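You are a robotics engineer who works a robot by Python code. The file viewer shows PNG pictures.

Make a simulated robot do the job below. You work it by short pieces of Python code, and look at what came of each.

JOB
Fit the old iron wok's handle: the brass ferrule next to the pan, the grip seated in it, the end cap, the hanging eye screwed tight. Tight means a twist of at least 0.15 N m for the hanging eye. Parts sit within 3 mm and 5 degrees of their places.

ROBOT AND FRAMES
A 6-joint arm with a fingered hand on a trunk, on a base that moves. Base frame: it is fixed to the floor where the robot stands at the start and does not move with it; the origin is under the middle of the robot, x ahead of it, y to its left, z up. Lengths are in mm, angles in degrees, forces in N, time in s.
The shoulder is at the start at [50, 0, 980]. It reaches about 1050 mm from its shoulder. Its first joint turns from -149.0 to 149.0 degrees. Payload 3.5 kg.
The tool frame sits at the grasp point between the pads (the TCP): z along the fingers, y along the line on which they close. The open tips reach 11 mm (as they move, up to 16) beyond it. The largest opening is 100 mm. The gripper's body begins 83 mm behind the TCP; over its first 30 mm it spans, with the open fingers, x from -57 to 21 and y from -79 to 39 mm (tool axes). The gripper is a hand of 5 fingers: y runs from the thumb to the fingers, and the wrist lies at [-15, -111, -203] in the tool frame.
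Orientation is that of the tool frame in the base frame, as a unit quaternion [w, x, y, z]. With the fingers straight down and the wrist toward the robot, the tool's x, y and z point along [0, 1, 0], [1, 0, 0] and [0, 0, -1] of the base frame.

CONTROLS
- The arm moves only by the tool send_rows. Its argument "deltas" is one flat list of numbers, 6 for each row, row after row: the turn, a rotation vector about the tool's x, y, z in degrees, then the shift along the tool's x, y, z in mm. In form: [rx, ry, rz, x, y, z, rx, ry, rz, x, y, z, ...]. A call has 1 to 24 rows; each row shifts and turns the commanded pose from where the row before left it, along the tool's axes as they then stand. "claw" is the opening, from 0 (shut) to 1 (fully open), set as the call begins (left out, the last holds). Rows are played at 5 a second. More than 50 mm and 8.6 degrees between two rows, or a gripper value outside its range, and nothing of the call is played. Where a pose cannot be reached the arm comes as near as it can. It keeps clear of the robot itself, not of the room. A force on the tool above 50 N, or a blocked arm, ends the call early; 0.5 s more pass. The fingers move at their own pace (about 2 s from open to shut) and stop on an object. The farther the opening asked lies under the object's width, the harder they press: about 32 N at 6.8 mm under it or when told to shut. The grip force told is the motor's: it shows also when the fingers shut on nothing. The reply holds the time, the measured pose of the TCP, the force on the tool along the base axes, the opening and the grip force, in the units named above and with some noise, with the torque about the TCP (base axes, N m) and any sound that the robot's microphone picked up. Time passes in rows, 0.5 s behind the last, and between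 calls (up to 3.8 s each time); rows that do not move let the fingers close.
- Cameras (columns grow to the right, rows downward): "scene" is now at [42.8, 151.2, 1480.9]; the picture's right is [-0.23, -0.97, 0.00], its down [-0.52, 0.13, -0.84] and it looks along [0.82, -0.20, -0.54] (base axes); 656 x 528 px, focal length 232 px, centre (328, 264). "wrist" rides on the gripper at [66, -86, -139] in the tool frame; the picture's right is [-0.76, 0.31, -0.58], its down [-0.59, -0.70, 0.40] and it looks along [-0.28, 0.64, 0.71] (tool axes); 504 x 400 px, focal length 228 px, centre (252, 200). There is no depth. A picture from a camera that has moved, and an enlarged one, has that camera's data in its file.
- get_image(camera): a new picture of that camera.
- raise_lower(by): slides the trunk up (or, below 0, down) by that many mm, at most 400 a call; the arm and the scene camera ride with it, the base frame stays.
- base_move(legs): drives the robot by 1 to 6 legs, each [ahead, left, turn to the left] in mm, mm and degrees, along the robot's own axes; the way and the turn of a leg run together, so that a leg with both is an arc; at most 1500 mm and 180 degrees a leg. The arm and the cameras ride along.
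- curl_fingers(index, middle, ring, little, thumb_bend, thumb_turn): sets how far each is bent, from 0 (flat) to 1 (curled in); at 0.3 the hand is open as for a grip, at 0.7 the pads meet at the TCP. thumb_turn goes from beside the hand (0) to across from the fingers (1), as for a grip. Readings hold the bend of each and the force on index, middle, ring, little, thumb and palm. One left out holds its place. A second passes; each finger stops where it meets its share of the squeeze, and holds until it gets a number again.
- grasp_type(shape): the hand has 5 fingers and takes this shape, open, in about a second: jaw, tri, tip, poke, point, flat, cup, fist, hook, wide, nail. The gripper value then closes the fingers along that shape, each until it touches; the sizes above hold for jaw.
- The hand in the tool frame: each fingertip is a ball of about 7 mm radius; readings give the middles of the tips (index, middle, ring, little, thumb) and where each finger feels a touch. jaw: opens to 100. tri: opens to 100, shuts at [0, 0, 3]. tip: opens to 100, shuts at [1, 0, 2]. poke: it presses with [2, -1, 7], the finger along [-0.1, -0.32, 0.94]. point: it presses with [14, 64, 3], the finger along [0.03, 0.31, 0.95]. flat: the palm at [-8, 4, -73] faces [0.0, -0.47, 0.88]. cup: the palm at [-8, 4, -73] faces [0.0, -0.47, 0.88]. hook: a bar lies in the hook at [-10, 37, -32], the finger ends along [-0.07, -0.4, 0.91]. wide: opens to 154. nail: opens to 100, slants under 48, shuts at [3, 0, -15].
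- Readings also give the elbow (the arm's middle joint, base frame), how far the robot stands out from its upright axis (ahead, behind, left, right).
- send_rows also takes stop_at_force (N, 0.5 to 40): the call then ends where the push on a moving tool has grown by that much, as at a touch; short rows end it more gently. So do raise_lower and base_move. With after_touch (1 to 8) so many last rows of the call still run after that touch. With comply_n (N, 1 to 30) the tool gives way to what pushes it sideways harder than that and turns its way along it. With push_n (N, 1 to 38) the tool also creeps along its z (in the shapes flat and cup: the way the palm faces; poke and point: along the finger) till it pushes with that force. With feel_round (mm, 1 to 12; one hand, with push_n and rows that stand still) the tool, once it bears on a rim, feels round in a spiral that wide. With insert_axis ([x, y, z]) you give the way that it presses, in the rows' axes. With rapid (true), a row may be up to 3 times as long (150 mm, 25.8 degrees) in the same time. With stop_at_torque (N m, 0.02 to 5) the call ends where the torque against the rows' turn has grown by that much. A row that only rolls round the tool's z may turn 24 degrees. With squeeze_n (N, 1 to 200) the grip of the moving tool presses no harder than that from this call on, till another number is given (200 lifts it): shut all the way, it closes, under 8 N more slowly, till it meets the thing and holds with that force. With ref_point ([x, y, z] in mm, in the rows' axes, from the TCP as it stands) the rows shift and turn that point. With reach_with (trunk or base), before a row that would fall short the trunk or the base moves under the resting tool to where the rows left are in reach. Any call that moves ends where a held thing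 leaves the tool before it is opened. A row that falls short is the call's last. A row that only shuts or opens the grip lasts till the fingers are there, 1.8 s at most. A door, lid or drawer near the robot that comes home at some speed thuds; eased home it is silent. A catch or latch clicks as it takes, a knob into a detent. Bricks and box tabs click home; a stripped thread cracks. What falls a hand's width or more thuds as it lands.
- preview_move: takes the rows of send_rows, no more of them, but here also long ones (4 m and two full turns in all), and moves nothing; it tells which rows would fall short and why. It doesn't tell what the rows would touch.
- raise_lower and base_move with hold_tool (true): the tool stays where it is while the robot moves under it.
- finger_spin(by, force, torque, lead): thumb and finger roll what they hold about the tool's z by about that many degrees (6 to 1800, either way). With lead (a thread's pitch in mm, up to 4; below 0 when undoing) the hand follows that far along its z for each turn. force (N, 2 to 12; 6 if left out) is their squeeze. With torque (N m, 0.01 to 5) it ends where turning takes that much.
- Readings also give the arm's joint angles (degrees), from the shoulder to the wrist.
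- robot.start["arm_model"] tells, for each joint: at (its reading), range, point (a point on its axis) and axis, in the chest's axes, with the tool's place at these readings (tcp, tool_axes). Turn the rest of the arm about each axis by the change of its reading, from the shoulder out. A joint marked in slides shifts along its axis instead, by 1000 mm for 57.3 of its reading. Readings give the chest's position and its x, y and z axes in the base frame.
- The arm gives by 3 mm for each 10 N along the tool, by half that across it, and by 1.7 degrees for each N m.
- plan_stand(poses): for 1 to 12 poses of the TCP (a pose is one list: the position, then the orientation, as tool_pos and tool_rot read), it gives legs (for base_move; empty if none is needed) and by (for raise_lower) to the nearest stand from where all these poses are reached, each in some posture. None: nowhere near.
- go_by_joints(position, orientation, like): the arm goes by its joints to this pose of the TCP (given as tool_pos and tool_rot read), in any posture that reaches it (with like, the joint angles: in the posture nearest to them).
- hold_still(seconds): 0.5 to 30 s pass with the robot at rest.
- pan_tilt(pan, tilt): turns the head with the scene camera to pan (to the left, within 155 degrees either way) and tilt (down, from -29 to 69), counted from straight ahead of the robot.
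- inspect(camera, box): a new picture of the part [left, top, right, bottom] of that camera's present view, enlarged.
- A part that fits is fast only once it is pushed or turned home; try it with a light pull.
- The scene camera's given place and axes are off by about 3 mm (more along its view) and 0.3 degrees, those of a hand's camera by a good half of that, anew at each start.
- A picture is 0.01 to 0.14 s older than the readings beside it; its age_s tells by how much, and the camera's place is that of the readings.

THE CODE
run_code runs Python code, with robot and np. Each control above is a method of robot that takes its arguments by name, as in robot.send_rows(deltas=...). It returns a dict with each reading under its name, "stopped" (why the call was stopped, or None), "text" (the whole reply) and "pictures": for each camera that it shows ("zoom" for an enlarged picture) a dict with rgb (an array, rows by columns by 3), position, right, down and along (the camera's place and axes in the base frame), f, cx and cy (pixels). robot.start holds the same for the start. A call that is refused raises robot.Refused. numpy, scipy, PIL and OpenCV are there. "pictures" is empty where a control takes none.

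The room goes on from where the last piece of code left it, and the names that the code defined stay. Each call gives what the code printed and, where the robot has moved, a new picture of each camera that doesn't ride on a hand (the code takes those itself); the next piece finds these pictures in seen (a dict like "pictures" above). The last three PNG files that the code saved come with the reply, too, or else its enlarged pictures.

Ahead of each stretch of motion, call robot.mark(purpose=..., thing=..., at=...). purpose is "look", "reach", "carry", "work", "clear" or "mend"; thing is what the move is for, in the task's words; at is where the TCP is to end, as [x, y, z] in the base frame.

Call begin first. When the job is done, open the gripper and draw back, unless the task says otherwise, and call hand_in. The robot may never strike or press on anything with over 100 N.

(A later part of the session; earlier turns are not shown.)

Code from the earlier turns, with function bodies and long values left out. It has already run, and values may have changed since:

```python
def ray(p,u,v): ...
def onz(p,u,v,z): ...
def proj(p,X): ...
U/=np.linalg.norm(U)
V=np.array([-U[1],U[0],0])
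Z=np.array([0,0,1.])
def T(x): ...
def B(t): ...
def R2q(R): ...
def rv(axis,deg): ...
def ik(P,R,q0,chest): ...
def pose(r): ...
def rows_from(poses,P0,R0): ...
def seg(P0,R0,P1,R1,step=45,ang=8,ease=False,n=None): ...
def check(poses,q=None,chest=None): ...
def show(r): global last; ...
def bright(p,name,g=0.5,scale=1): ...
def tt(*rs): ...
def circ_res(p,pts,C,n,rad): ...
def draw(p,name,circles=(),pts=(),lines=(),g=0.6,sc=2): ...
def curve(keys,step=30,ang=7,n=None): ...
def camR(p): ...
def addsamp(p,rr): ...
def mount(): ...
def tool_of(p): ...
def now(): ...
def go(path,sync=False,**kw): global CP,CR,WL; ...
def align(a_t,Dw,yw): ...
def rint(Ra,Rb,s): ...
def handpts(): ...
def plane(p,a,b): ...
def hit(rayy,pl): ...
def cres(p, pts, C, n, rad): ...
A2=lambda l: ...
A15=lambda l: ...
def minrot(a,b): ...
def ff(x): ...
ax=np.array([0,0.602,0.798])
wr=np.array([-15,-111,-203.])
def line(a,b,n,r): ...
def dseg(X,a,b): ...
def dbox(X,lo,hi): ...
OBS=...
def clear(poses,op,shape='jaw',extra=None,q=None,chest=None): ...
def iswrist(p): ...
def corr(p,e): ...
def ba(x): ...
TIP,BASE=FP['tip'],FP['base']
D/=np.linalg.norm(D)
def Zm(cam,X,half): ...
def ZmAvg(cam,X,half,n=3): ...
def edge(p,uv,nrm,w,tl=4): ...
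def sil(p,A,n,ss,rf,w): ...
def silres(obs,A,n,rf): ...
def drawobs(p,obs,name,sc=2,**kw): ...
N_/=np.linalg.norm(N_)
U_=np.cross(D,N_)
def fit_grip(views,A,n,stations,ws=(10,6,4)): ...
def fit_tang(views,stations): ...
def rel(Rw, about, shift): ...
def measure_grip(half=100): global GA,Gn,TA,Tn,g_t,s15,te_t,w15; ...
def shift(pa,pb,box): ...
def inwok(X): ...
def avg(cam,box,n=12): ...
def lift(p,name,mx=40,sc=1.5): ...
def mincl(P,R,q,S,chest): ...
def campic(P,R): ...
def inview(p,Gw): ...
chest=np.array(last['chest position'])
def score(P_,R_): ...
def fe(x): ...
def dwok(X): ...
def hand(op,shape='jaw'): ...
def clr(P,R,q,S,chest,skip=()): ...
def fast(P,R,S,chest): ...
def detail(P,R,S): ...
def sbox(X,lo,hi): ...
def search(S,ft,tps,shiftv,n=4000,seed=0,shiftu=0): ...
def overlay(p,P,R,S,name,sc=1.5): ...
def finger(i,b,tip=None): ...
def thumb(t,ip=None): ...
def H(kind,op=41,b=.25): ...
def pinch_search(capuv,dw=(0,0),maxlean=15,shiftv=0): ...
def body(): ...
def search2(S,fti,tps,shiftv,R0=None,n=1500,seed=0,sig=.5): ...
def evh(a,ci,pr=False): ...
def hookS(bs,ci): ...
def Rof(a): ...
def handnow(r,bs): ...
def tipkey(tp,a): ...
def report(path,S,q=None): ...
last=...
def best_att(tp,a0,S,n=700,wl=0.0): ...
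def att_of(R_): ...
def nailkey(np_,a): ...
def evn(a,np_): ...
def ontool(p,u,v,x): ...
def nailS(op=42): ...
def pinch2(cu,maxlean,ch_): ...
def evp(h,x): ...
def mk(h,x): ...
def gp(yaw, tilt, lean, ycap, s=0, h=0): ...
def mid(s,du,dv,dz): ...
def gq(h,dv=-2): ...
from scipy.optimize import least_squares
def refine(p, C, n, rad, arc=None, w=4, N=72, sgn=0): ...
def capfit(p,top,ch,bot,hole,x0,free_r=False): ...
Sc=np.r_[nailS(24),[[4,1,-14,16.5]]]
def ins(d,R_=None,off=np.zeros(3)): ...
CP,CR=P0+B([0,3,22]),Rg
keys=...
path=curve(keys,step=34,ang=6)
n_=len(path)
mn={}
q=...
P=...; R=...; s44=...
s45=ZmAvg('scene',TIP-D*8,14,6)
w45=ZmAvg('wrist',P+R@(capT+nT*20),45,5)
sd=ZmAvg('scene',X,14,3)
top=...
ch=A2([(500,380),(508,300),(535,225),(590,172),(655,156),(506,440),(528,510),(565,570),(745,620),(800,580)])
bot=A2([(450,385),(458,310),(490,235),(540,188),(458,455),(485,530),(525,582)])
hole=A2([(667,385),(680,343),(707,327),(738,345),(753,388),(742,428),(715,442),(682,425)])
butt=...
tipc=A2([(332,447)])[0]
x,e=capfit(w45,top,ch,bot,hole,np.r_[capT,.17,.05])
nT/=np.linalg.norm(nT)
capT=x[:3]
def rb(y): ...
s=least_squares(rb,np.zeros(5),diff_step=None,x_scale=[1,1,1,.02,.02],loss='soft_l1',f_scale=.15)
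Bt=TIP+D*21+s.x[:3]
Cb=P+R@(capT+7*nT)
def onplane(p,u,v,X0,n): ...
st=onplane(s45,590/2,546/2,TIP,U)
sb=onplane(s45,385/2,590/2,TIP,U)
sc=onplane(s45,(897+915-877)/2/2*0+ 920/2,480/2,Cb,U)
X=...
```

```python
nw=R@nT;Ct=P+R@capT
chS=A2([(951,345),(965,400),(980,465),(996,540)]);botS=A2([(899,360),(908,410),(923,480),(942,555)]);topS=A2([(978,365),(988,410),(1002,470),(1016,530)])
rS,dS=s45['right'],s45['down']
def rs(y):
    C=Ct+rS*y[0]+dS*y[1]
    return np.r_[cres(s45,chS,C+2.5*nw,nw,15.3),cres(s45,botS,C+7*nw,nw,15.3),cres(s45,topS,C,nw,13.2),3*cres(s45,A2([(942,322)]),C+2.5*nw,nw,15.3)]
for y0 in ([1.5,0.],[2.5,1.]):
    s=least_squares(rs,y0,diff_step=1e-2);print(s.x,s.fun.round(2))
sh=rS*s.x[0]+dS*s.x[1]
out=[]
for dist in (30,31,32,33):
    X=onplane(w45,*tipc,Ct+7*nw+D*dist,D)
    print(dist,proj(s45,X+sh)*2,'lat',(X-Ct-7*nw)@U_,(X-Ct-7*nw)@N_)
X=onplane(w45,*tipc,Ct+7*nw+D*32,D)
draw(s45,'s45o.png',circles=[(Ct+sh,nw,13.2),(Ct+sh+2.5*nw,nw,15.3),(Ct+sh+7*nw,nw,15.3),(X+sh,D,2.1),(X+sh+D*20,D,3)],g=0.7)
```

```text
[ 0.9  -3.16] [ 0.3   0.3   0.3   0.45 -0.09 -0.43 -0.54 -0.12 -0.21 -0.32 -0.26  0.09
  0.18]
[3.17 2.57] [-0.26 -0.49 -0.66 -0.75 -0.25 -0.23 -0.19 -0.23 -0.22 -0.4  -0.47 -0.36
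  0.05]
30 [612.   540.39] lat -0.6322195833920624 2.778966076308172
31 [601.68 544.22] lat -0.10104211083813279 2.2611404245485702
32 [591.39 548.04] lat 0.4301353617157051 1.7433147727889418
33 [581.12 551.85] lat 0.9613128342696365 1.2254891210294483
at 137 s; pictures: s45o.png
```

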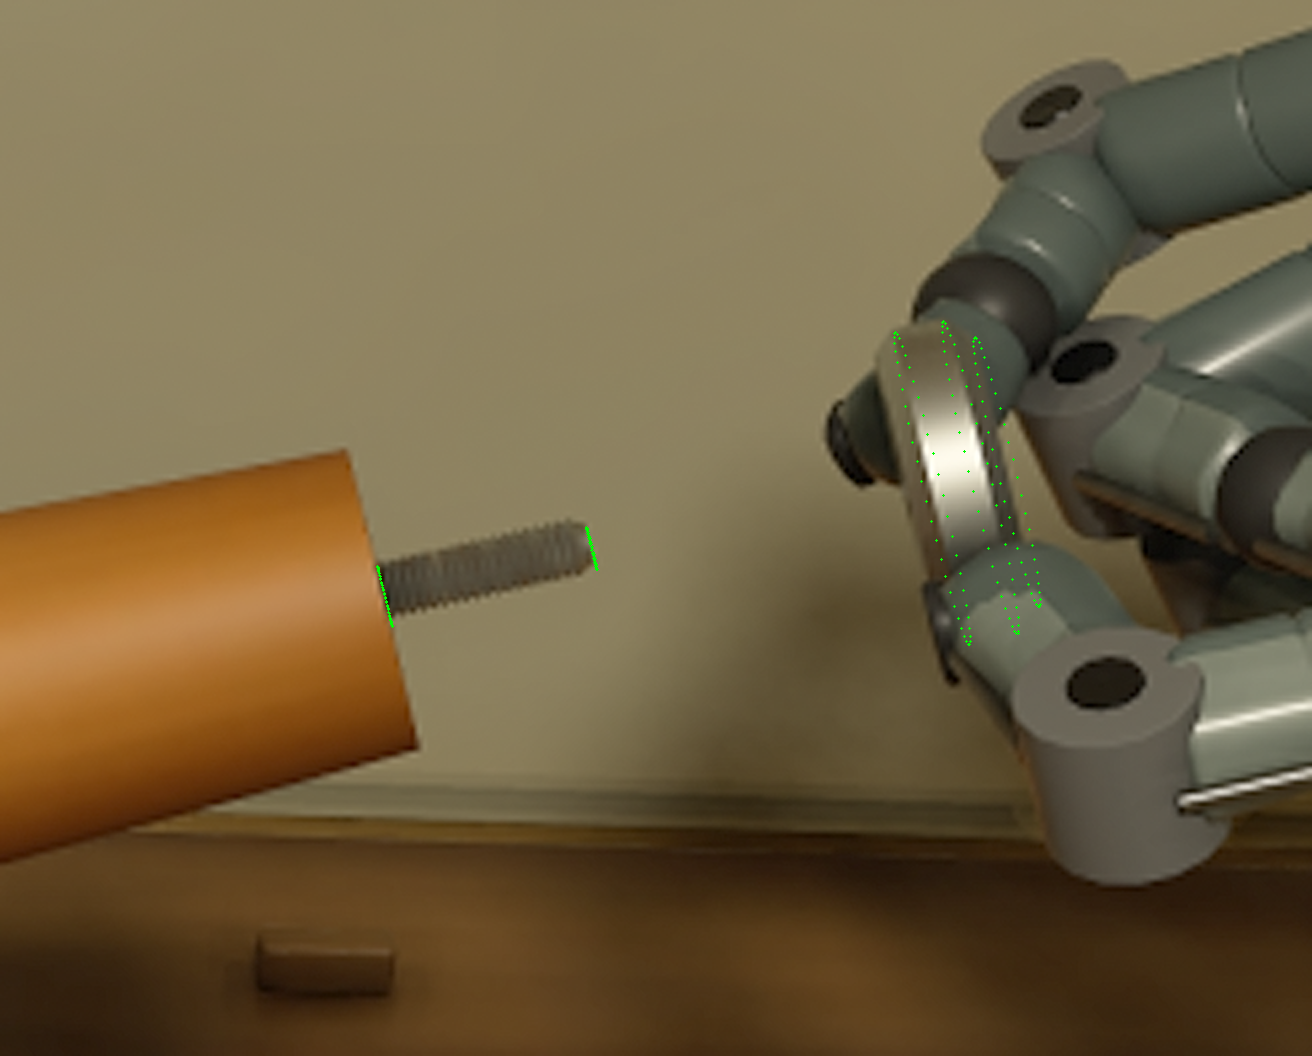

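```python
Xtip=onplane(w45,*tipc,Ct+7*nw+D*31,D)
def rb2(y):
    n=D+U_*y[3]+N_*y[4];n/=np.linalg.norm(n);return cres(w45,butt,Xtip+D*20+U_*y[0]+N_*y[1],n,y[2])
s=least_squares(rb2,[0,0,15,0,0],x_scale=[1,1,1,.02,.02],loss='soft_l1',f_scale=.15);print(s.x,np.sqrt(np.mean(s.fun**2)))
bOff=D*20+U_*s.x[0]+N_*s.x[1];bR=s.x[2];bN=D+U_*s.x[3]+N_*s.x[4];bN/=np.linalg.norm(bN)
Cb=Ct+7*nw
Rw=minrot(nw,D)
def insr(d): # commanded pose for the cap's flat face d mm past the tip
    return (Cb+(Xtip-Cb)+D*d+Rw@(CP0-Cb),Rw@CR0)
CP0,CR0=CP.copy(),CR.copy()
path=[insr(d) for d in (-20,-11,-6,-4)]
path[0]=((path[0][0]*3+(CP0+D*11))/4,path[0][1])
r=go(path)
P,R=now()
w46=ZmAvg('wrist',P+R@(capT+nT*12),40,5); s46=ZmAvg('scene',TIP+D*2,14,6)
draw(w46,'w46.png',circles=[(P+R@capT,R@nT,13.2),(Xtip+bOff,bN,bR)],pts=[Xtip],g=0.55)
draw(s46,'s46.png',g=0.7)
```

```text
[ 0.03 -0.78 15.28 -0.09 -0.02] 0.11050733810214501
t 137.8 stop None T [608.61  12.87 936.9 ] F(T) [ 0.32  0.31 -1.  ] tq [0.01, 0.01, 0.03] w 23.2 ff 6.0 q [40.0, 110.6, 0.0, 3.3, 64.5, -86.2, 7.8]
  | touch: [[4.2, 14.0, -13.1], -, -, -, [4.7, -14.4, -16.1]]
  tool [609.56  12.84 937.55] cmd-meas [-0.42 -1.98  0.95] [ 0.2  -0.11 -0.03]
at 138 s; pictures: scene, w46.png, s46.png
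```

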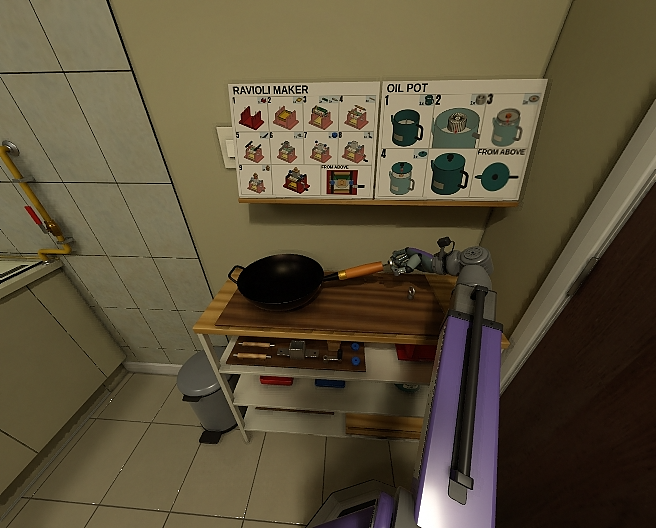

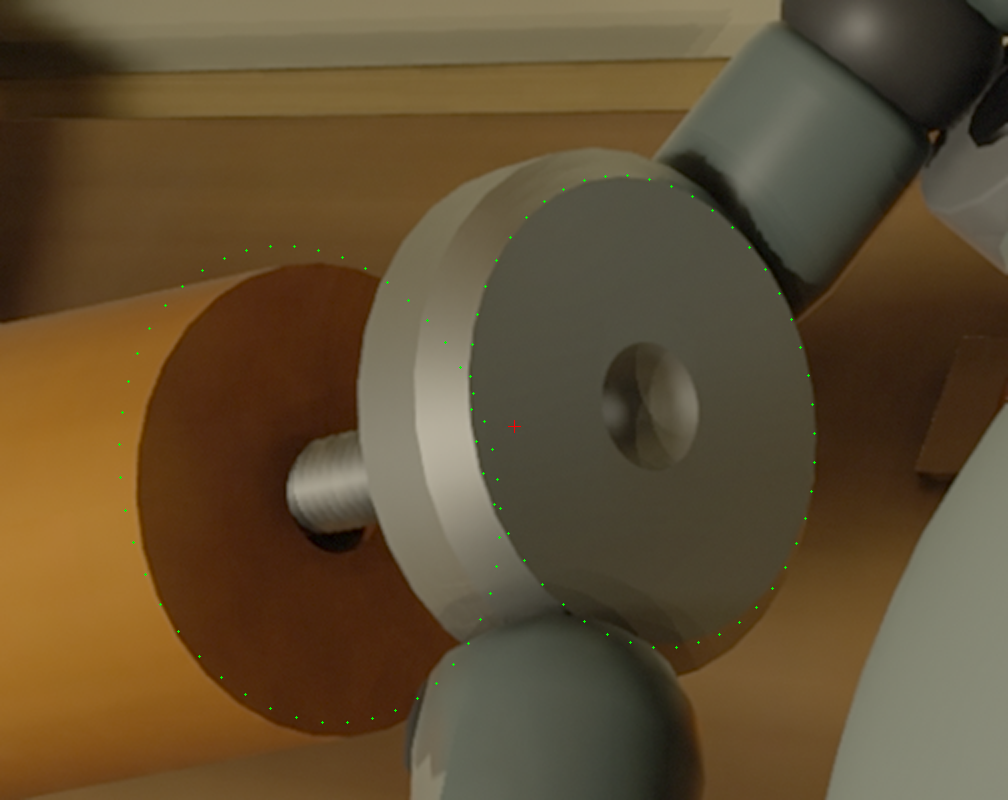

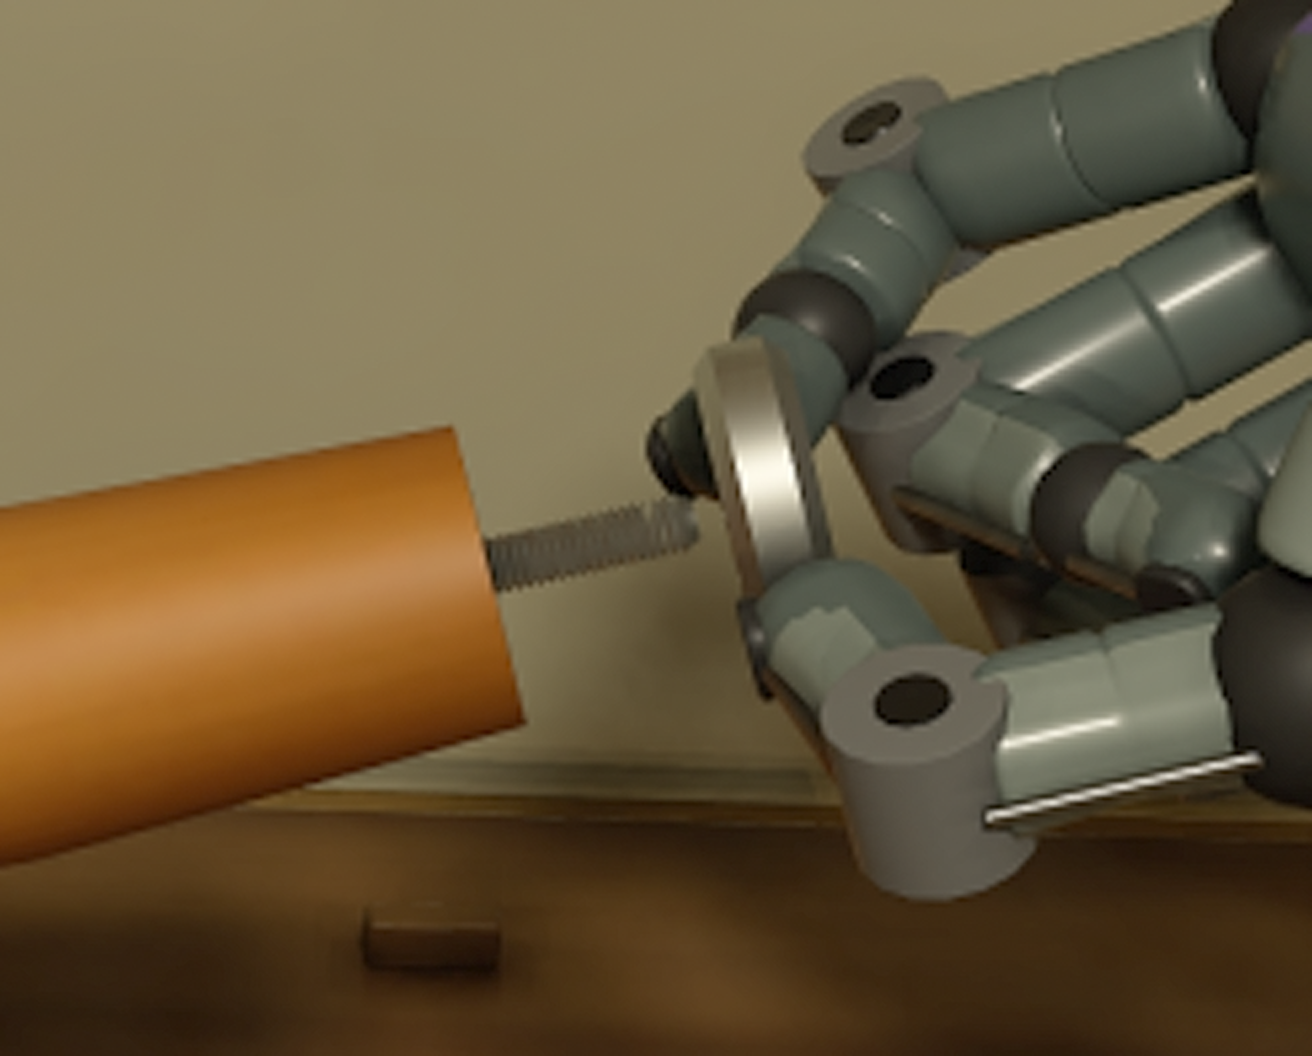

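```python
butt6=A2([(137,480),(150,395),(185,325),(240,281),(320,263),(370,272),(145,560),(175,630),(230,692),(290,728),(345,736),(400,724)])
def rb3(y): return cres(w46,butt6,Xtip+bOff+w46['right']*y[0]+w46['down']*y[1],bN,bR)
s=least_squares(rb3,[1.,1.],loss='soft_l1',f_scale=.15);print(s.x,np.sqrt(np.mean(s.fun**2)))
X6=Xtip+w46['right']*s.x[0]+w46['down']*s.x[1]
top6=A2([(470,380),(485,287),(527,217),(585,181),(630,176),(700,200),(770,275),(808,375),(815,440),(796,545),(740,622),(677,647),(620,635),(542,584),(495,505)])
hole6=A2([(602,405),(615,360),(645,342),(682,362),(698,410),(686,455),(657,470),(620,450)])
s2=least_squares(lambda y:np.r_[cres(w46,top6,P+R@capT+w46['right']*y[0]+w46['down']*y[1],R@nT,13.2),cres(w46,hole6,P+R@capT+w46['right']*y[0]+w46['down']*y[1],R@nT,3.5)],[.1,.1]);print(s2.x)
Ct6=P+R@capT+w46['right']*s2.x[0]+w46['down']*s2.x[1];n6=R@nT;Cb6=Ct6+7*n6
# scene: motion of the cap's apex against the tip, from the last picture to this one
def rel_(p,a,t): return onplane(p,a[0]/2,a[1]/2,TIP,U)-onplane(p,t[0]/2,t[1]/2,TIP,U)
d5=rel_(s45,(942,322),(347,450));d6=rel_(s46,(757,337),(454,427))
dv_=(TIP-s46['position']);dv_/=np.linalg.norm(dv_);Lp=np.cross(dv_,D);Lp/=np.linalg.norm(Lp);Lp*=np.sign(Lp[2])
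print('scene moved along D',(d6-d5)@D,'lateral',(d6-d5)@Lp,'Lp',Lp@U_,Lp@N_)
for dist in (2,3,4,5):
    o=w46['position'];d=X6-o;X=o+d*((Cb6+D*dist-o)@D)/(d@D)
    print(dist,'lat U,N',(X-Cb6)@U_,(X-Cb6)@N_,'Lp',(X-Cb6)@Lp)
```

```text
[1.04 1.14] 0.2970710593639563
[ 0.02 -0.02]
scene moved along D 26.80686541891981 lateral 2.7875841010671594 Lp 0.5536042239260898 0.8327799008448702
2 lat U,N -1.5877399709350224 0.42563092790777657 Lp -0.5245226724663671
3 lat U,N -0.9696884158313741 -0.20663969031065105 Lp -0.7089089837039659
4 lat U,N -0.35163686072769273 -0.8389103085288957 Lp -0.8932952949413939
5 lat U,N 0.266414694376081 -1.4711809267472213 Lp -1.0776816061788388
at 138 s; pictures: none, as the robot has not moved
```

```python
Pa,Ra=CP-N_*0.95-U_*0.25,CR.copy()
robot.mark(purpose='carry',thing='end cap',at=[float(a) for a in Pa+D*24])
path=[(Pa+D*d,Ra) for d in (1,3,5,7,10,13,16,19,21,23,24.5,26)]
r=go(path,stop_at_force=2.5)
print(last['fingertips'],last['finger forces'],(CP-Pa)@D)
P,R=now()
w47=ZmAvg('wrist',P+R@(capT+nT*6),40,3); s47=ZmAvg('scene',TIP+D*12,14,4)
draw(w47,'w47.png',circles=[(P+R@capT,R@nT,13.2)],g=0.55)
draw(s47,'s47.png',g=0.7)
```

```text
t 140.8 stop stopped in row 12: the force on the tool changed by as much as was asked; the commanded pose now lies on the row's line, as far along as the tool got T [608.17  34.7  931.2 ] F(T) [ 1.32 -1.58 -0.4 ] tq [-0.01, 0.01, 0.02] w 23.2 ff 5.8 q [37.7, 110.2, 0.0, 2.7, 63.7, -84.1, 8.3]
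  | touch: [[3.9, 13.9, -14.0], -, -, -, [5.7, -14.1, -15.5]]
  | stopped in row 12: the force on the tool changed by as much as was asked; the commanded pose now lies on the row's line, as far along as the tool got
  tool [608.31  35.19 930.61] cmd-meas [0. 0. 0.] [0. 0. 0.]
[[3.2, 18.1, -14.2], [-8.4, -14.7, -49.2], [-23.0, -20.6, -54.8], [-32.1, -17.0, -62.5], [2.2, -19.9, -15.7]] [5.5, 0.0, 0.0, 0.0, 5.9, 0.0] 25.57679235410852
at 141 s; pictures: scene, w47.png, s47.png
```

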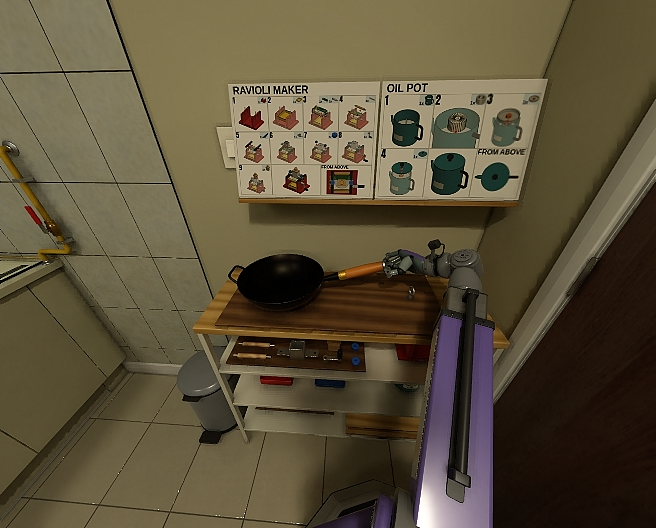

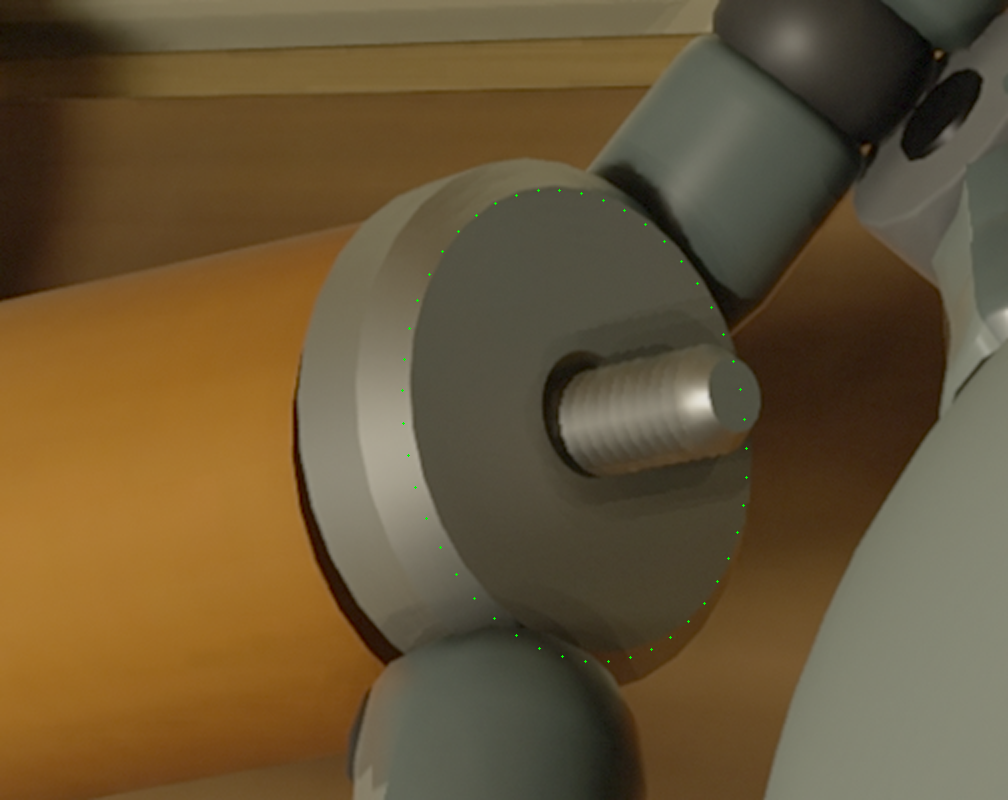

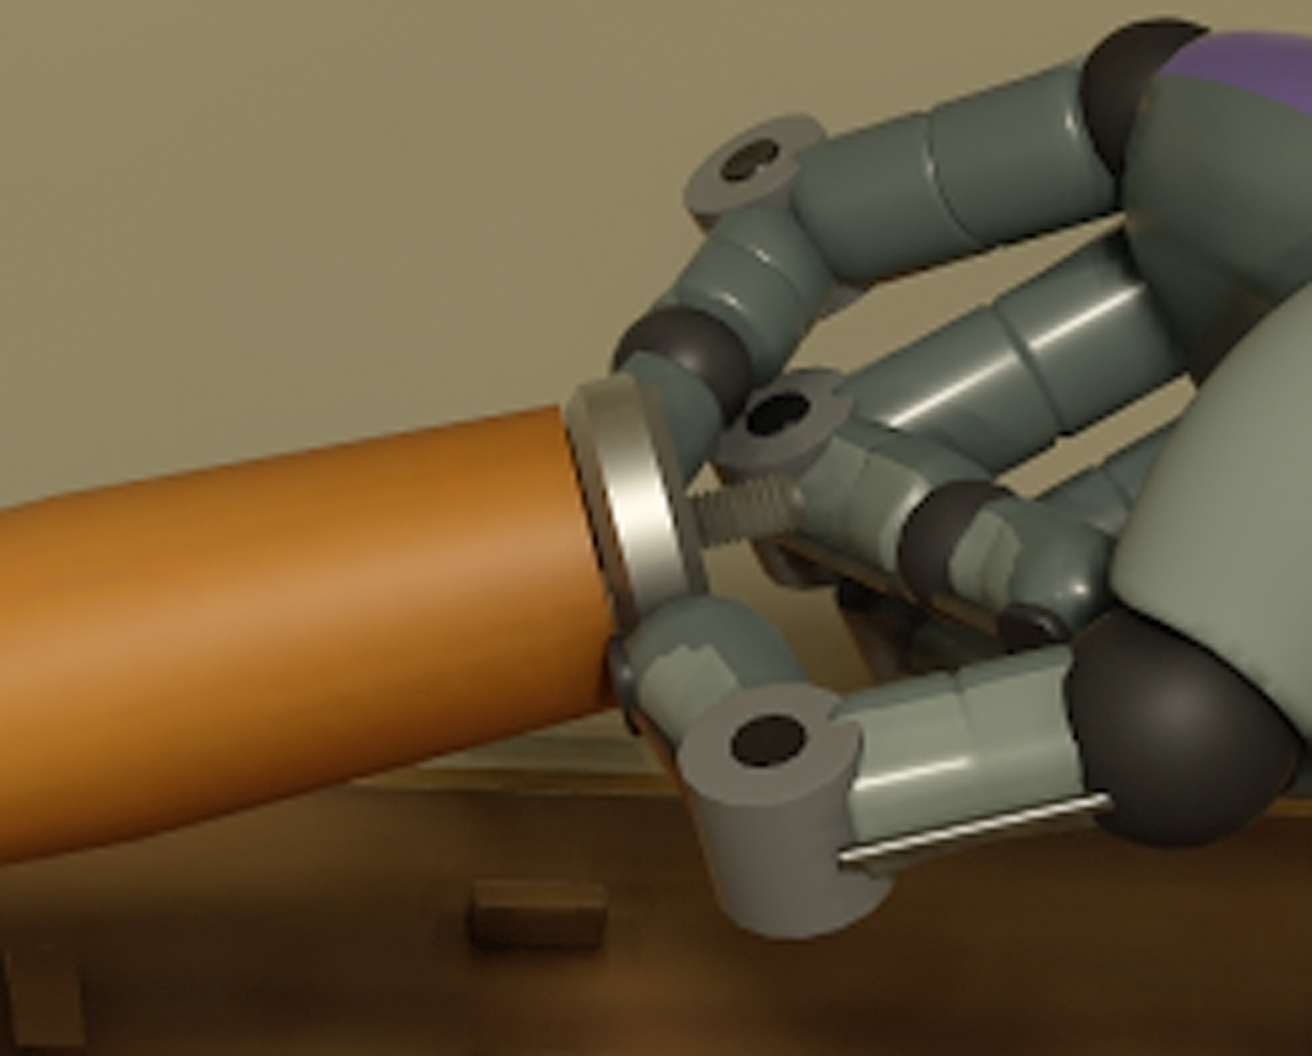

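```python
print(ax,wr); am=robot.start['arm_model']
print([ (j['range'] if isinstance(j,dict) else j) for j in (am['joints'] if 'joints' in am else am)] if not isinstance(am,str) else am)
EYE=B([619.6,-82.5,808])
se=ZmAvg('scene',EYE+Z*22,12,5)
rd=np.cos(np.radians(19.5))*U+np.sin(np.radians(19.5))*V; rn=np.cross(Z,rd)
draw(se,'se.png',circles=[(EYE,Z,11),(EYE+Z*14.5,Z,8),(EYE+Z*30.3,rn,12.75)],sc=1.5)
```

```text
[0.  0.6 0.8] [ -15. -111. -203.]
['at', 'range', 'point', 'axis', 'slides', 'tcp', 'tool_axes']
at 141 s; pictures: se.png
```

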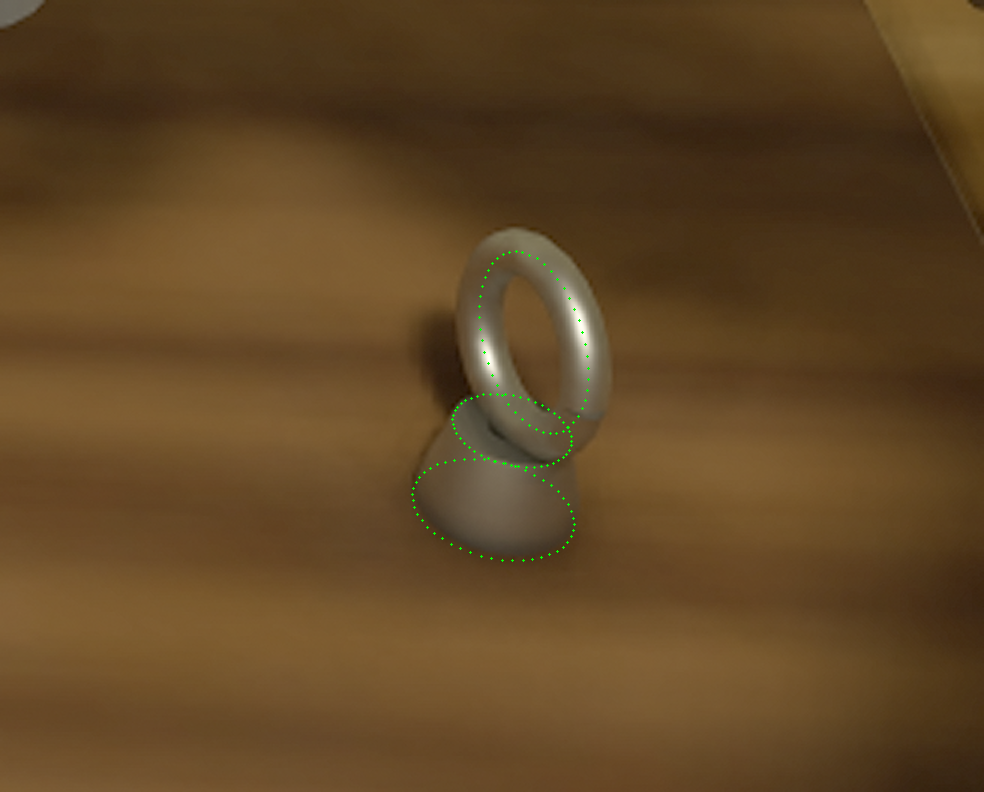

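```python
print(am['range'])
RC=EYE+Z*30.3
St=H('tip',40)
OBS2=dict(OBS)
q_now=last['joint angles']
def aT(b,g=0): a=np.array([np.tan(np.radians(g))*np.cos(np.radians(b)),np.sin(np.radians(b)),np.cos(np.radians(b))]);return a/np.linalg.norm(a)
pin=np.array([1.,0,3])
TIPn=TIP+D*1.3
for b,g in [(0,0),(10,0),(18,0),(24,0),(28,0),(28,4.5)]:
    a=aT(b,g)
    R_=align(a,-Z,rd);P_=RC-R_@pin
    q,e=ik(P_,R_,[20,115,0,5,10,-90,20],chest);c=clr(P_,R_,q,St,chest,skip=('eye',))
    print('beta',b,g,'pick',q.round(),round(e,1),{k_:round(v_) for k_,v_ in c.items() if v_<40})
    R0_=align(a,D,U)
    for sg in (1,-1):
        q=q_now;row=[]
        for ph in range(0,181,30):
            R_=rv(D,sg*ph)@R0_;P_=TIPn-D*30-R_@pin
            q,e=ik(P_,R_,q,chest);c=clr(P_,R_,q,St,chest,skip=('eye','tang','grip'))
            row.append(f"{sg*ph}:j4 {q[3]:.0f} j5 {q[4]:.0f} j6 {q[5]:.0f} j7 {q[6]:.0f} {min(c,key=c.get)[:4]}{min(c.values()):.0f}")
        print('   ',' | '.join(row))
```

```text
[[-147.0, 147.0], [38.0, 138.0], [0.0, 0.0], [0.0, 19.0], [-164.0, 164.0], [-115.0, 115.0], [-172.0, 172.0]]
beta 0 0 pick [ 35. 113.   0.   3.  21. -83. -34.] 0.0 {'board': 32}
    0:j4 3 j5 73 j6 -85 j7 10 side62 | 30:j4 4 j5 56 j6 -93 j7 40 ledg71 | 60:j4 7 j5 44 j6 -107 j7 67 ledg11 | 90:j4 10 j5 40 j6 -123 j7 91 ledg3 | 120:j4 13 j5 45 j6 -137 j7 118 ledg-39 | 150:j4 14 j5 62 j6 -147 j7 154 ledg-32 | 180:j4 15 j5 89 j6 -148 j7 199 wall10
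    0:j4 3 j5 73 j6 -85 j7 10 side62 | -30:j4 4 j5 91 j6 -86 j7 -22 side54 | -60:j4 6 j5 106 j6 -96 j7 -50 side41 | -90:j4 9 j5 113 j6 -110 j7 -74 boar33 | -120:j4 12 j5 115 j6 -126 j7 -97 side42 | -150:j4 14 j5 108 j6 -139 j7 -124 wall16 | -180:j4 15 j5 89 j6 -148 j7 -161 wall10
beta 10 0 pick [ 32. 114.   0.   5.  15. -91. -31.] 0.0 {'board': 26}
    0:j4 6 j5 74 j6 -94 j7 9 side47 | 30:j4 6 j5 62 j6 -100 j7 38 ledg50 | 60:j4 8 j5 54 j6 -110 j7 66 ledg7 | 90:j4 10 j5 51 j6 -122 j7 93 ledg20 | 120:j4 11 j5 55 j6 -133 j7 123 ledg-18 | 150:j4 13 j5 68 j6 -140 j7 158 ledg-21 | 180:j4 13 j5 85 j6 -141 j7 196 ledg10
    0:j4 6 j5 74 j6 -94 j7 9 side47 | -30:j4 6 j5 88 j6 -95 j7 -20 side42 | -60:j4 8 j5 98 j6 -102 j7 -48 side39 | -90:j4 10 j5 105 j6 -112 j7 -74 side35 | -120:j4 12 j5 105 j6 -124 j7 -100 side41 | -150:j4 13 j5 99 j6 -134 j7 -129 ledg47 | -180:j4 13 j5 85 j6 -141 j7 -164 ledg10
beta 18 0 pick [ 30. 113.   0.   7.  10. -97. -30.] 0.0 {'ledge': 37, 'board': 21}
    0:j4 7 j5 75 j6 -101 j7 9 side40 | 30:j4 8 j5 67 j6 -105 j7 38 ledg34 | 60:j4 8 j5 61 j6 -112 j7 66 ledg19 | 90:j4 9 j5 59 j6 -121 j7 95 ledg26 | 120:j4 11 j5 63 j6 -129 j7 125 ledg5 | 150:j4 11 j5 72 j6 -134 j7 159 ledg-3 | 180:j4 12 j5 84 j6 -135 j7 195 ledg9
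    0:j4 7 j5 75 j6 -101 j7 9 side40 | -30:j4 8 j5 85 j6 -101 j7 -20 side38 | -60:j4 9 j5 93 j6 -106 j7 -47 side39 | -90:j4 10 j5 97 j6 -114 j7 -74 side41 | -120:j4 11 j5 98 j6 -122 j7 -102 side45 | -150:j4 12 j5 93 j6 -130 j7 -132 ledg30 | -180:j4 12 j5 84 j6 -135 j7 -165 ledg9
beta 24 0 pick [  29.  113.    0.    8.    7. -102.  -29.] 0.0 {'ledge': 18, 'board': 18}
    0:j4 9 j5 76 j6 -106 j7 9 side38 | 30:j4 9 j5 70 j6 -109 j7 37 ledg27 | 60:j4 9 j5 66 j6 -114 j7 66 ledg32 | 90:j4 9 j5 65 j6 -121 j7 96 ledg38 | 120:j4 10 j5 68 j6 -126 j7 127 ledg26 | 150:j4 10 j5 74 j6 -130 j7 160 ledg18 | 180:j4 11 j5 82 j6 -130 j7 194 ledg16
    0:j4 9 j5 76 j6 -106 j7 9 side38 | -30:j4 9 j5 83 j6 -106 j7 -19 side38 | -60:j4 10 j5 88 j6 -109 j7 -47 side41 | -90:j4 10 j5 92 j6 -115 j7 -75 side44 | -120:j4 11 j5 92 j6 -121 j7 -103 ledg34 | -150:j4 11 j5 89 j6 -126 j7 -133 ledg23 | -180:j4 11 j5 82 j6 -130 j7 -166 ledg16
beta 28 0 pick [  28.  112.    0.    9.    5. -105.  -29.] 0.0 {'ledge': 8, 'board': 16}
    0:j4 10 j5 76 j6 -109 j7 9 side37 | 30:j4 9 j5 72 j6 -111 j7 37 ledg26 | 60:j4 9 j5 69 j6 -115 j7 66 side37 | 90:j4 9 j5 69 j6 -120 j7 96 side40 | 120:j4 9 j5 71 j6 -124 j7 128 ledg41 | 150:j4 10 j5 76 j6 -127 j7 161 ledg33 | 180:j4 10 j5 82 j6 -127 j7 194 ledg27
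    0:j4 10 j5 76 j6 -109 j7 9 side37 | -30:j4 10 j5 81 j6 -109 j7 -19 side40 | -60:j4 10 j5 85 j6 -112 j7 -47 ledg39 | -90:j4 11 j5 88 j6 -115 j7 -75 ledg31 | -120:j4 11 j5 88 j6 -120 j7 -104 ledg26 | -150:j4 10 j5 86 j6 -124 j7 -134 ledg24 | -180:j4 10 j5 82 j6 -127 j7 -166 ledg27
beta 28 4.5 pick [  27.  113.    0.    8.    1. -103.  -31.] 0.0 {'ledge': 12, 'board': 16}
    0:j4 10 j5 73 j6 -110 j7 6 ledg39 | 30:j4 10 j5 69 j6 -113 j7 34 ledg17 | 60:j4 10 j5 68 j6 -118 j7 63 ledg36 | 90:j4 10 j5 69 j6 -123 j7 94 ledg37 | 120:j4 10 j5 73 j6 -127 j7 126 ledg37 | 150:j4 10 j5 79 j6 -128 j7 159 ledg37 | 180:j4 10 j5 85 j6 -126 j7 192 ledg38
    0:j4 10 j5 73 j6 -110 j7 6 ledg39 | -30:j4 10 j5 78 j6 -108 j7 -22 ledg39 | -60:j4 10 j5 83 j6 -109 j7 -50 ledg40 | -90:j4 10 j5 88 j6 -113 j7 -78 ledg40 | -120:j4 10 j5 90 j6 -117 j7 -107 ledg40 | -150:j4 10 j5 89 j6 -122 j7 -136 ledg39 | -180:j4 10 j5 85 j6 -126 j7 -168 ledg38
at 141 s; pictures: none, as the robot has not moved
```

```python
print(chest)
import copy
def chz(dz):
    c=copy.deepcopy(chest)
    if isinstance(c,np.ndarray): return c+np.array([0,0,dz])
    c=list(c);c[0]=np.array(c[0])+[0,0,dz];return type(chest)(c)
for dz in (150,250,350):
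  ch_=chz(dz)
  for b,g in [(0,0),(10,0),(18,0),(26,0)]:
    a=aT(b,g)
    R_=align(a,-Z,rd);P_=RC-R_@pin
    q,e=ik(P_,R_,[20,100,0,5,10,-70,20],ch_);c=clr(P_,R_,q,St,ch_,skip=('eye',))
    print('dz',dz,'beta',b,'pick',q.round(),{k_:round(v_) for k_,v_ in c.items() if v_<40})
    R0_=align(a,D,U);row=[]
    q=[40,95,0,5,110,-100,-120]
    for ph in range(-150,121,30):
        R_=rv(D,ph)@R0_;P_=TIPn-D*30-R_@pin
        q,e=ik(P_,R_,q,ch_);c=clr(P_,R_,q,St,ch_,skip=('eye','tang','grip'))
        row.append(f"{ph}:{q[3]:.0f},{q[5]:.0f},{min(c,key=c.get)[:2]}{min(c.values()):.0f}")
    print('   ',' | '.join(row))
```

```text
[  0.6   0.6 829.6]
dz 150 beta 0 pick [ 35.  97.   0.   1.  23. -68. -40.] {'board': 32}
    -150:13,-141,wa22 | -120:12,-130,si43 | -90:9,-115,si35 | -60:6,-100,si39 | -30:3,-87,si54 | 0:2,-80,si66 | 30:2,-84,le71 | 60:4,-97,le11 | 90:7,-113,le3 | 120:10,-128,le-40
dz 150 beta 10 pick [ 32.  99.   0.   3.  15. -76. -35.] {'board': 26}
    -150:12,-135,le46 | -120:11,-126,si42 | -90:9,-115,si35 | -60:7,-103,si37 | -30:5,-94,si45 | 0:4,-90,si50 | 30:4,-93,le50 | 60:5,-101,le7 | 90:7,-113,le15 | 120:9,-125,le-23
dz 150 beta 18 pick [ 30.  99.   0.   5.  10. -83. -32.] {'ledge': 36, 'board': 21}
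    -150:10,-129,le29 | -120:10,-123,si45 | -90:9,-115,si41 | -60:8,-106,si40 | -30:7,-100,si40 | 0:6,-97,si42 | 30:6,-99,le34 | 60:6,-105,le19 | 90:7,-114,le22 | 120:8,-123,le1
dz 150 beta 26 pick [ 29.  99.   0.   6.   6. -90. -31.] {'ledge': 12, 'board': 17}
    -150:9,-124,le19 | -120:9,-120,le26 | -90:9,-114,le35 | -60:9,-109,si42 | -30:8,-106,si40 | 0:8,-104,si38 | 30:7,-105,le27 | 60:7,-109,le37 | 90:7,-114,le38 | 120:8,-120,le29
dz 250 beta 0 pick [ 35.  86.   0.   1.  25. -58. -45.] {'board': 32}
    -150:14,-141,wa19 | -120:13,-132,si45 | -90:10,-118,si35 | -60:7,-102,si38 | -30:4,-87,si52 | 0:2,-77,si69 | 30:2,-78,le71 | 60:3,-89,le11 | 90:6,-105,le3 | 120:9,-121,le-40
dz 250 beta 10 pick [ 32.  88.   0.   3.  16. -66. -38.] {'board': 26}
    -150:12,-134,le47 | -120:11,-127,si43 | -90:10,-116,si35 | -60:8,-104,si36 | -30:6,-93,si46 | 0:4,-87,si52 | 30:4,-87,le50 | 60:5,-95,le7 | 90:6,-107,le12 | 120:8,-119,le-26
dz 250 beta 18 pick [ 30.  89.   0.   4.  11. -73. -34.] {'ledge': 35, 'board': 21}
    -150:10,-128,le30 | -120:10,-123,si44 | -90:9,-115,si41 | -60:8,-106,si40 | -30:7,-98,si41 | 0:6,-94,si44 | 30:6,-95,le34 | 60:6,-100,le19 | 90:7,-108,le19 | 120:8,-117,le-1
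dz 250 beta 26 pick [ 29.  89.   0.   6.   6. -80. -31.] {'ledge': 11, 'board': 17}
    -150:9,-122,le18 | -120:9,-118,le25 | -90:9,-113,le34 | -60:9,-108,le42 | -30:8,-103,si41 | 0:8,-101,si39 | 30:7,-101,le27 | 60:7,-104,le37 | 90:7,-109,le36 | 120:7,-115,le27
dz 350 beta 0 pick [ 35.  75.   0.   2.  29. -48. -52.] {'board': 32}
    -150:15,-140,wa14 | -120:14,-132,si46 | -90:12,-119,si35 | -60:9,-104,si37 | -30:6,-88,si50 | 0:3,-75,si72 | 30:2,-72,le71 | 60:3,-81,le11 | 90:6,-97,le3 | 120:9,-114,le-40
dz 350 beta 10 pick [ 32.  77.   0.   3.  18. -56. -42.] {'board': 26}
    -150:13,-132,wa47 | -120:13,-126,si44 | -90:11,-116,si35 | -60:9,-104,si35 | -30:7,-93,si44 | 0:6,-84,si54 | 30:5,-83,le50 | 60:5,-88,le7 | 90:7,-99,le9 | 120:9,-112,le-28
dz 350 beta 18 pick [ 30.  79.   0.   5.  11. -63. -36.] {'ledge': 35, 'board': 21}
    -150:11,-125,le31 | -120:11,-121,si44 | -90:11,-114,si41 | -60:10,-105,si40 | -30:8,-97,si43 | 0:7,-91,si45 | 30:7,-90,le34 | 60:7,-94,le19 | 90:7,-102,le17 | 120:9,-111,le-3
dz 350 beta 26 pick [ 29.  79.   0.   6.   6. -70. -33.] {'ledge': 11, 'board': 17}
    -150:10,-119,le17 | -120:10,-116,le25 | -90:10,-111,le34 | -60:10,-106,le42 | -30:9,-101,si41 | 0:9,-98,si40 | 30:8,-97,le27 | 60:8,-100,le37 | 90:8,-104,le34 | 120:8,-110,le25
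at 141 s; pictures: none, as the robot has not moved
```

```python
a_t=aT(24)
Re=align(a_t,-Z,rd);Pe=RC-Re@pin
Rpre=align(aT(18),-Z,rd);Ppre=RC+B([-2,8,30])-Rpre@pin
chest2=chz(350)
k1=(CP-D*45+Z*5,CR)
path1=seg(CP,CR,*k1,step=15)
report(path1,H('tip',100))
keys=[k1,(B([612,-35,915]),rint(CR,Rpre,.45)),(Ppre,Rpre)]
path2=curve(keys,step=25,ang=7.5)+seg(Ppre,Rpre,Pe,Re,step=10)
q=[40,80,0,5,70,-80,0]
for P_,R_ in path2:
    q,e=ik(P_,R_,q,chest2);c=clr(P_,R_,q,H('tip',60),chest2)
    print(T(P_).round(),q.round(),{k_:round(v_) for k_,v_ in c.items() if v_<30})
```

```text
eye=lambda X:dseg(X,np.array([617,-81,815.]),np.array([617,-81,846.]))-18,

[665.  32. 933.] [ 39. 111.   3.  64. -85.   8.] {'tang': 4, 'grip': 24}
[665.  22. 938.] [ 40.  111.    3.3  64.  -86.    8. ] {'tang': 12}
[665.  11. 943.] [ 41.  111.    3.6  65.  -87.    8. ] {'tang': 23}
[665.   0. 947.] [ 42. 112.   4.  65. -88.   8.] {}
[609. -13. 942.] [ 42.  76.   0.   3.  65. -74. -28.] {'tang': 27}
[610. -19. 934.] [ 41.  77.   0.   3.  59. -74. -29.] {}
[611. -25. 927.] [ 40.  78.   0.   4.  53. -73. -30.] {}
[612. -32. 919.] [ 39.  80.   0.   4.  47. -73. -31.] {}
[612. -38. 911.] [ 37.  81.   0.   4.  41. -72. -32.] {}
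[614. -45. 903.] [ 36.  81.   0.   4.  35. -71. -33.] {}
[615. -52. 895.] [ 35.  82.   0.   4.  29. -70. -34.] {}
[616. -60. 887.] [ 33.  82.   0.   4.  23. -69. -34.] {'eye': 30}
[617. -67. 879.] [ 31.  82.   0.   4.  17. -67. -35.] {'ledge': 29, 'eye': 21}
[619. -75. 871.] [ 30.  82.   0.   4.  11. -66. -35.] {'ledge': 27, 'eye': 14}
[619. -77. 864.] [ 29.  81.   0.   5.  10. -66. -35.] {'ledge': 22, 'eye': 12}
[620. -79. 856.] [ 29.  80.   0.   5.   9. -67. -34.] {'ledge': 19, 'eye': 12}
[621. -81. 849.] [ 29.  80.   0.   5.   8. -68. -34.] {'ledge': 17, 'board': 24, 'eye': 8}
[621. -83. 841.] [ 29.  79.   0.   6.   7. -68. -33.] {'ledge': 16, 'board': 15, 'eye': 4}
at 141 s; pictures: none, as the robot has not moved
```

```python
robot.mark(purpose='clear',thing='end cap',at=[float(a) for a in k1[0]])
P0,R0=CP.copy(),CR.copy()
r=go([(P0,R0),(P0-D*3,R0),(P0-D*13,R0),(P0-D*29+Z*1,R0),k1],claw=0.5)
P,R=now()
w48=ZmAvg('wrist',TIP+D*14,36,3); s48=ZmAvg('scene',TIP+D*22,14,4)
draw(w48,'w48.png',g=0.55); draw(s48,'s48.png',g=0.7)
```

```text
t 143.2 stop None T [606.54  -7.96 948.9 ] F(T) [-0.24  0.45 -0.5 ] tq [0.0, -0.03, -0.01] w 49.7 ff 0.1 q [42.2, 111.4, 0.0, 3.9, 65.3, -88.4, 7.5]
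  tool [607.08  -8.11 949.25] cmd-meas [1.32 0.48 0.19] [ 0.07  0.04 -0.02]
at 143 s; pictures: scene, w48.png, s48.png
```

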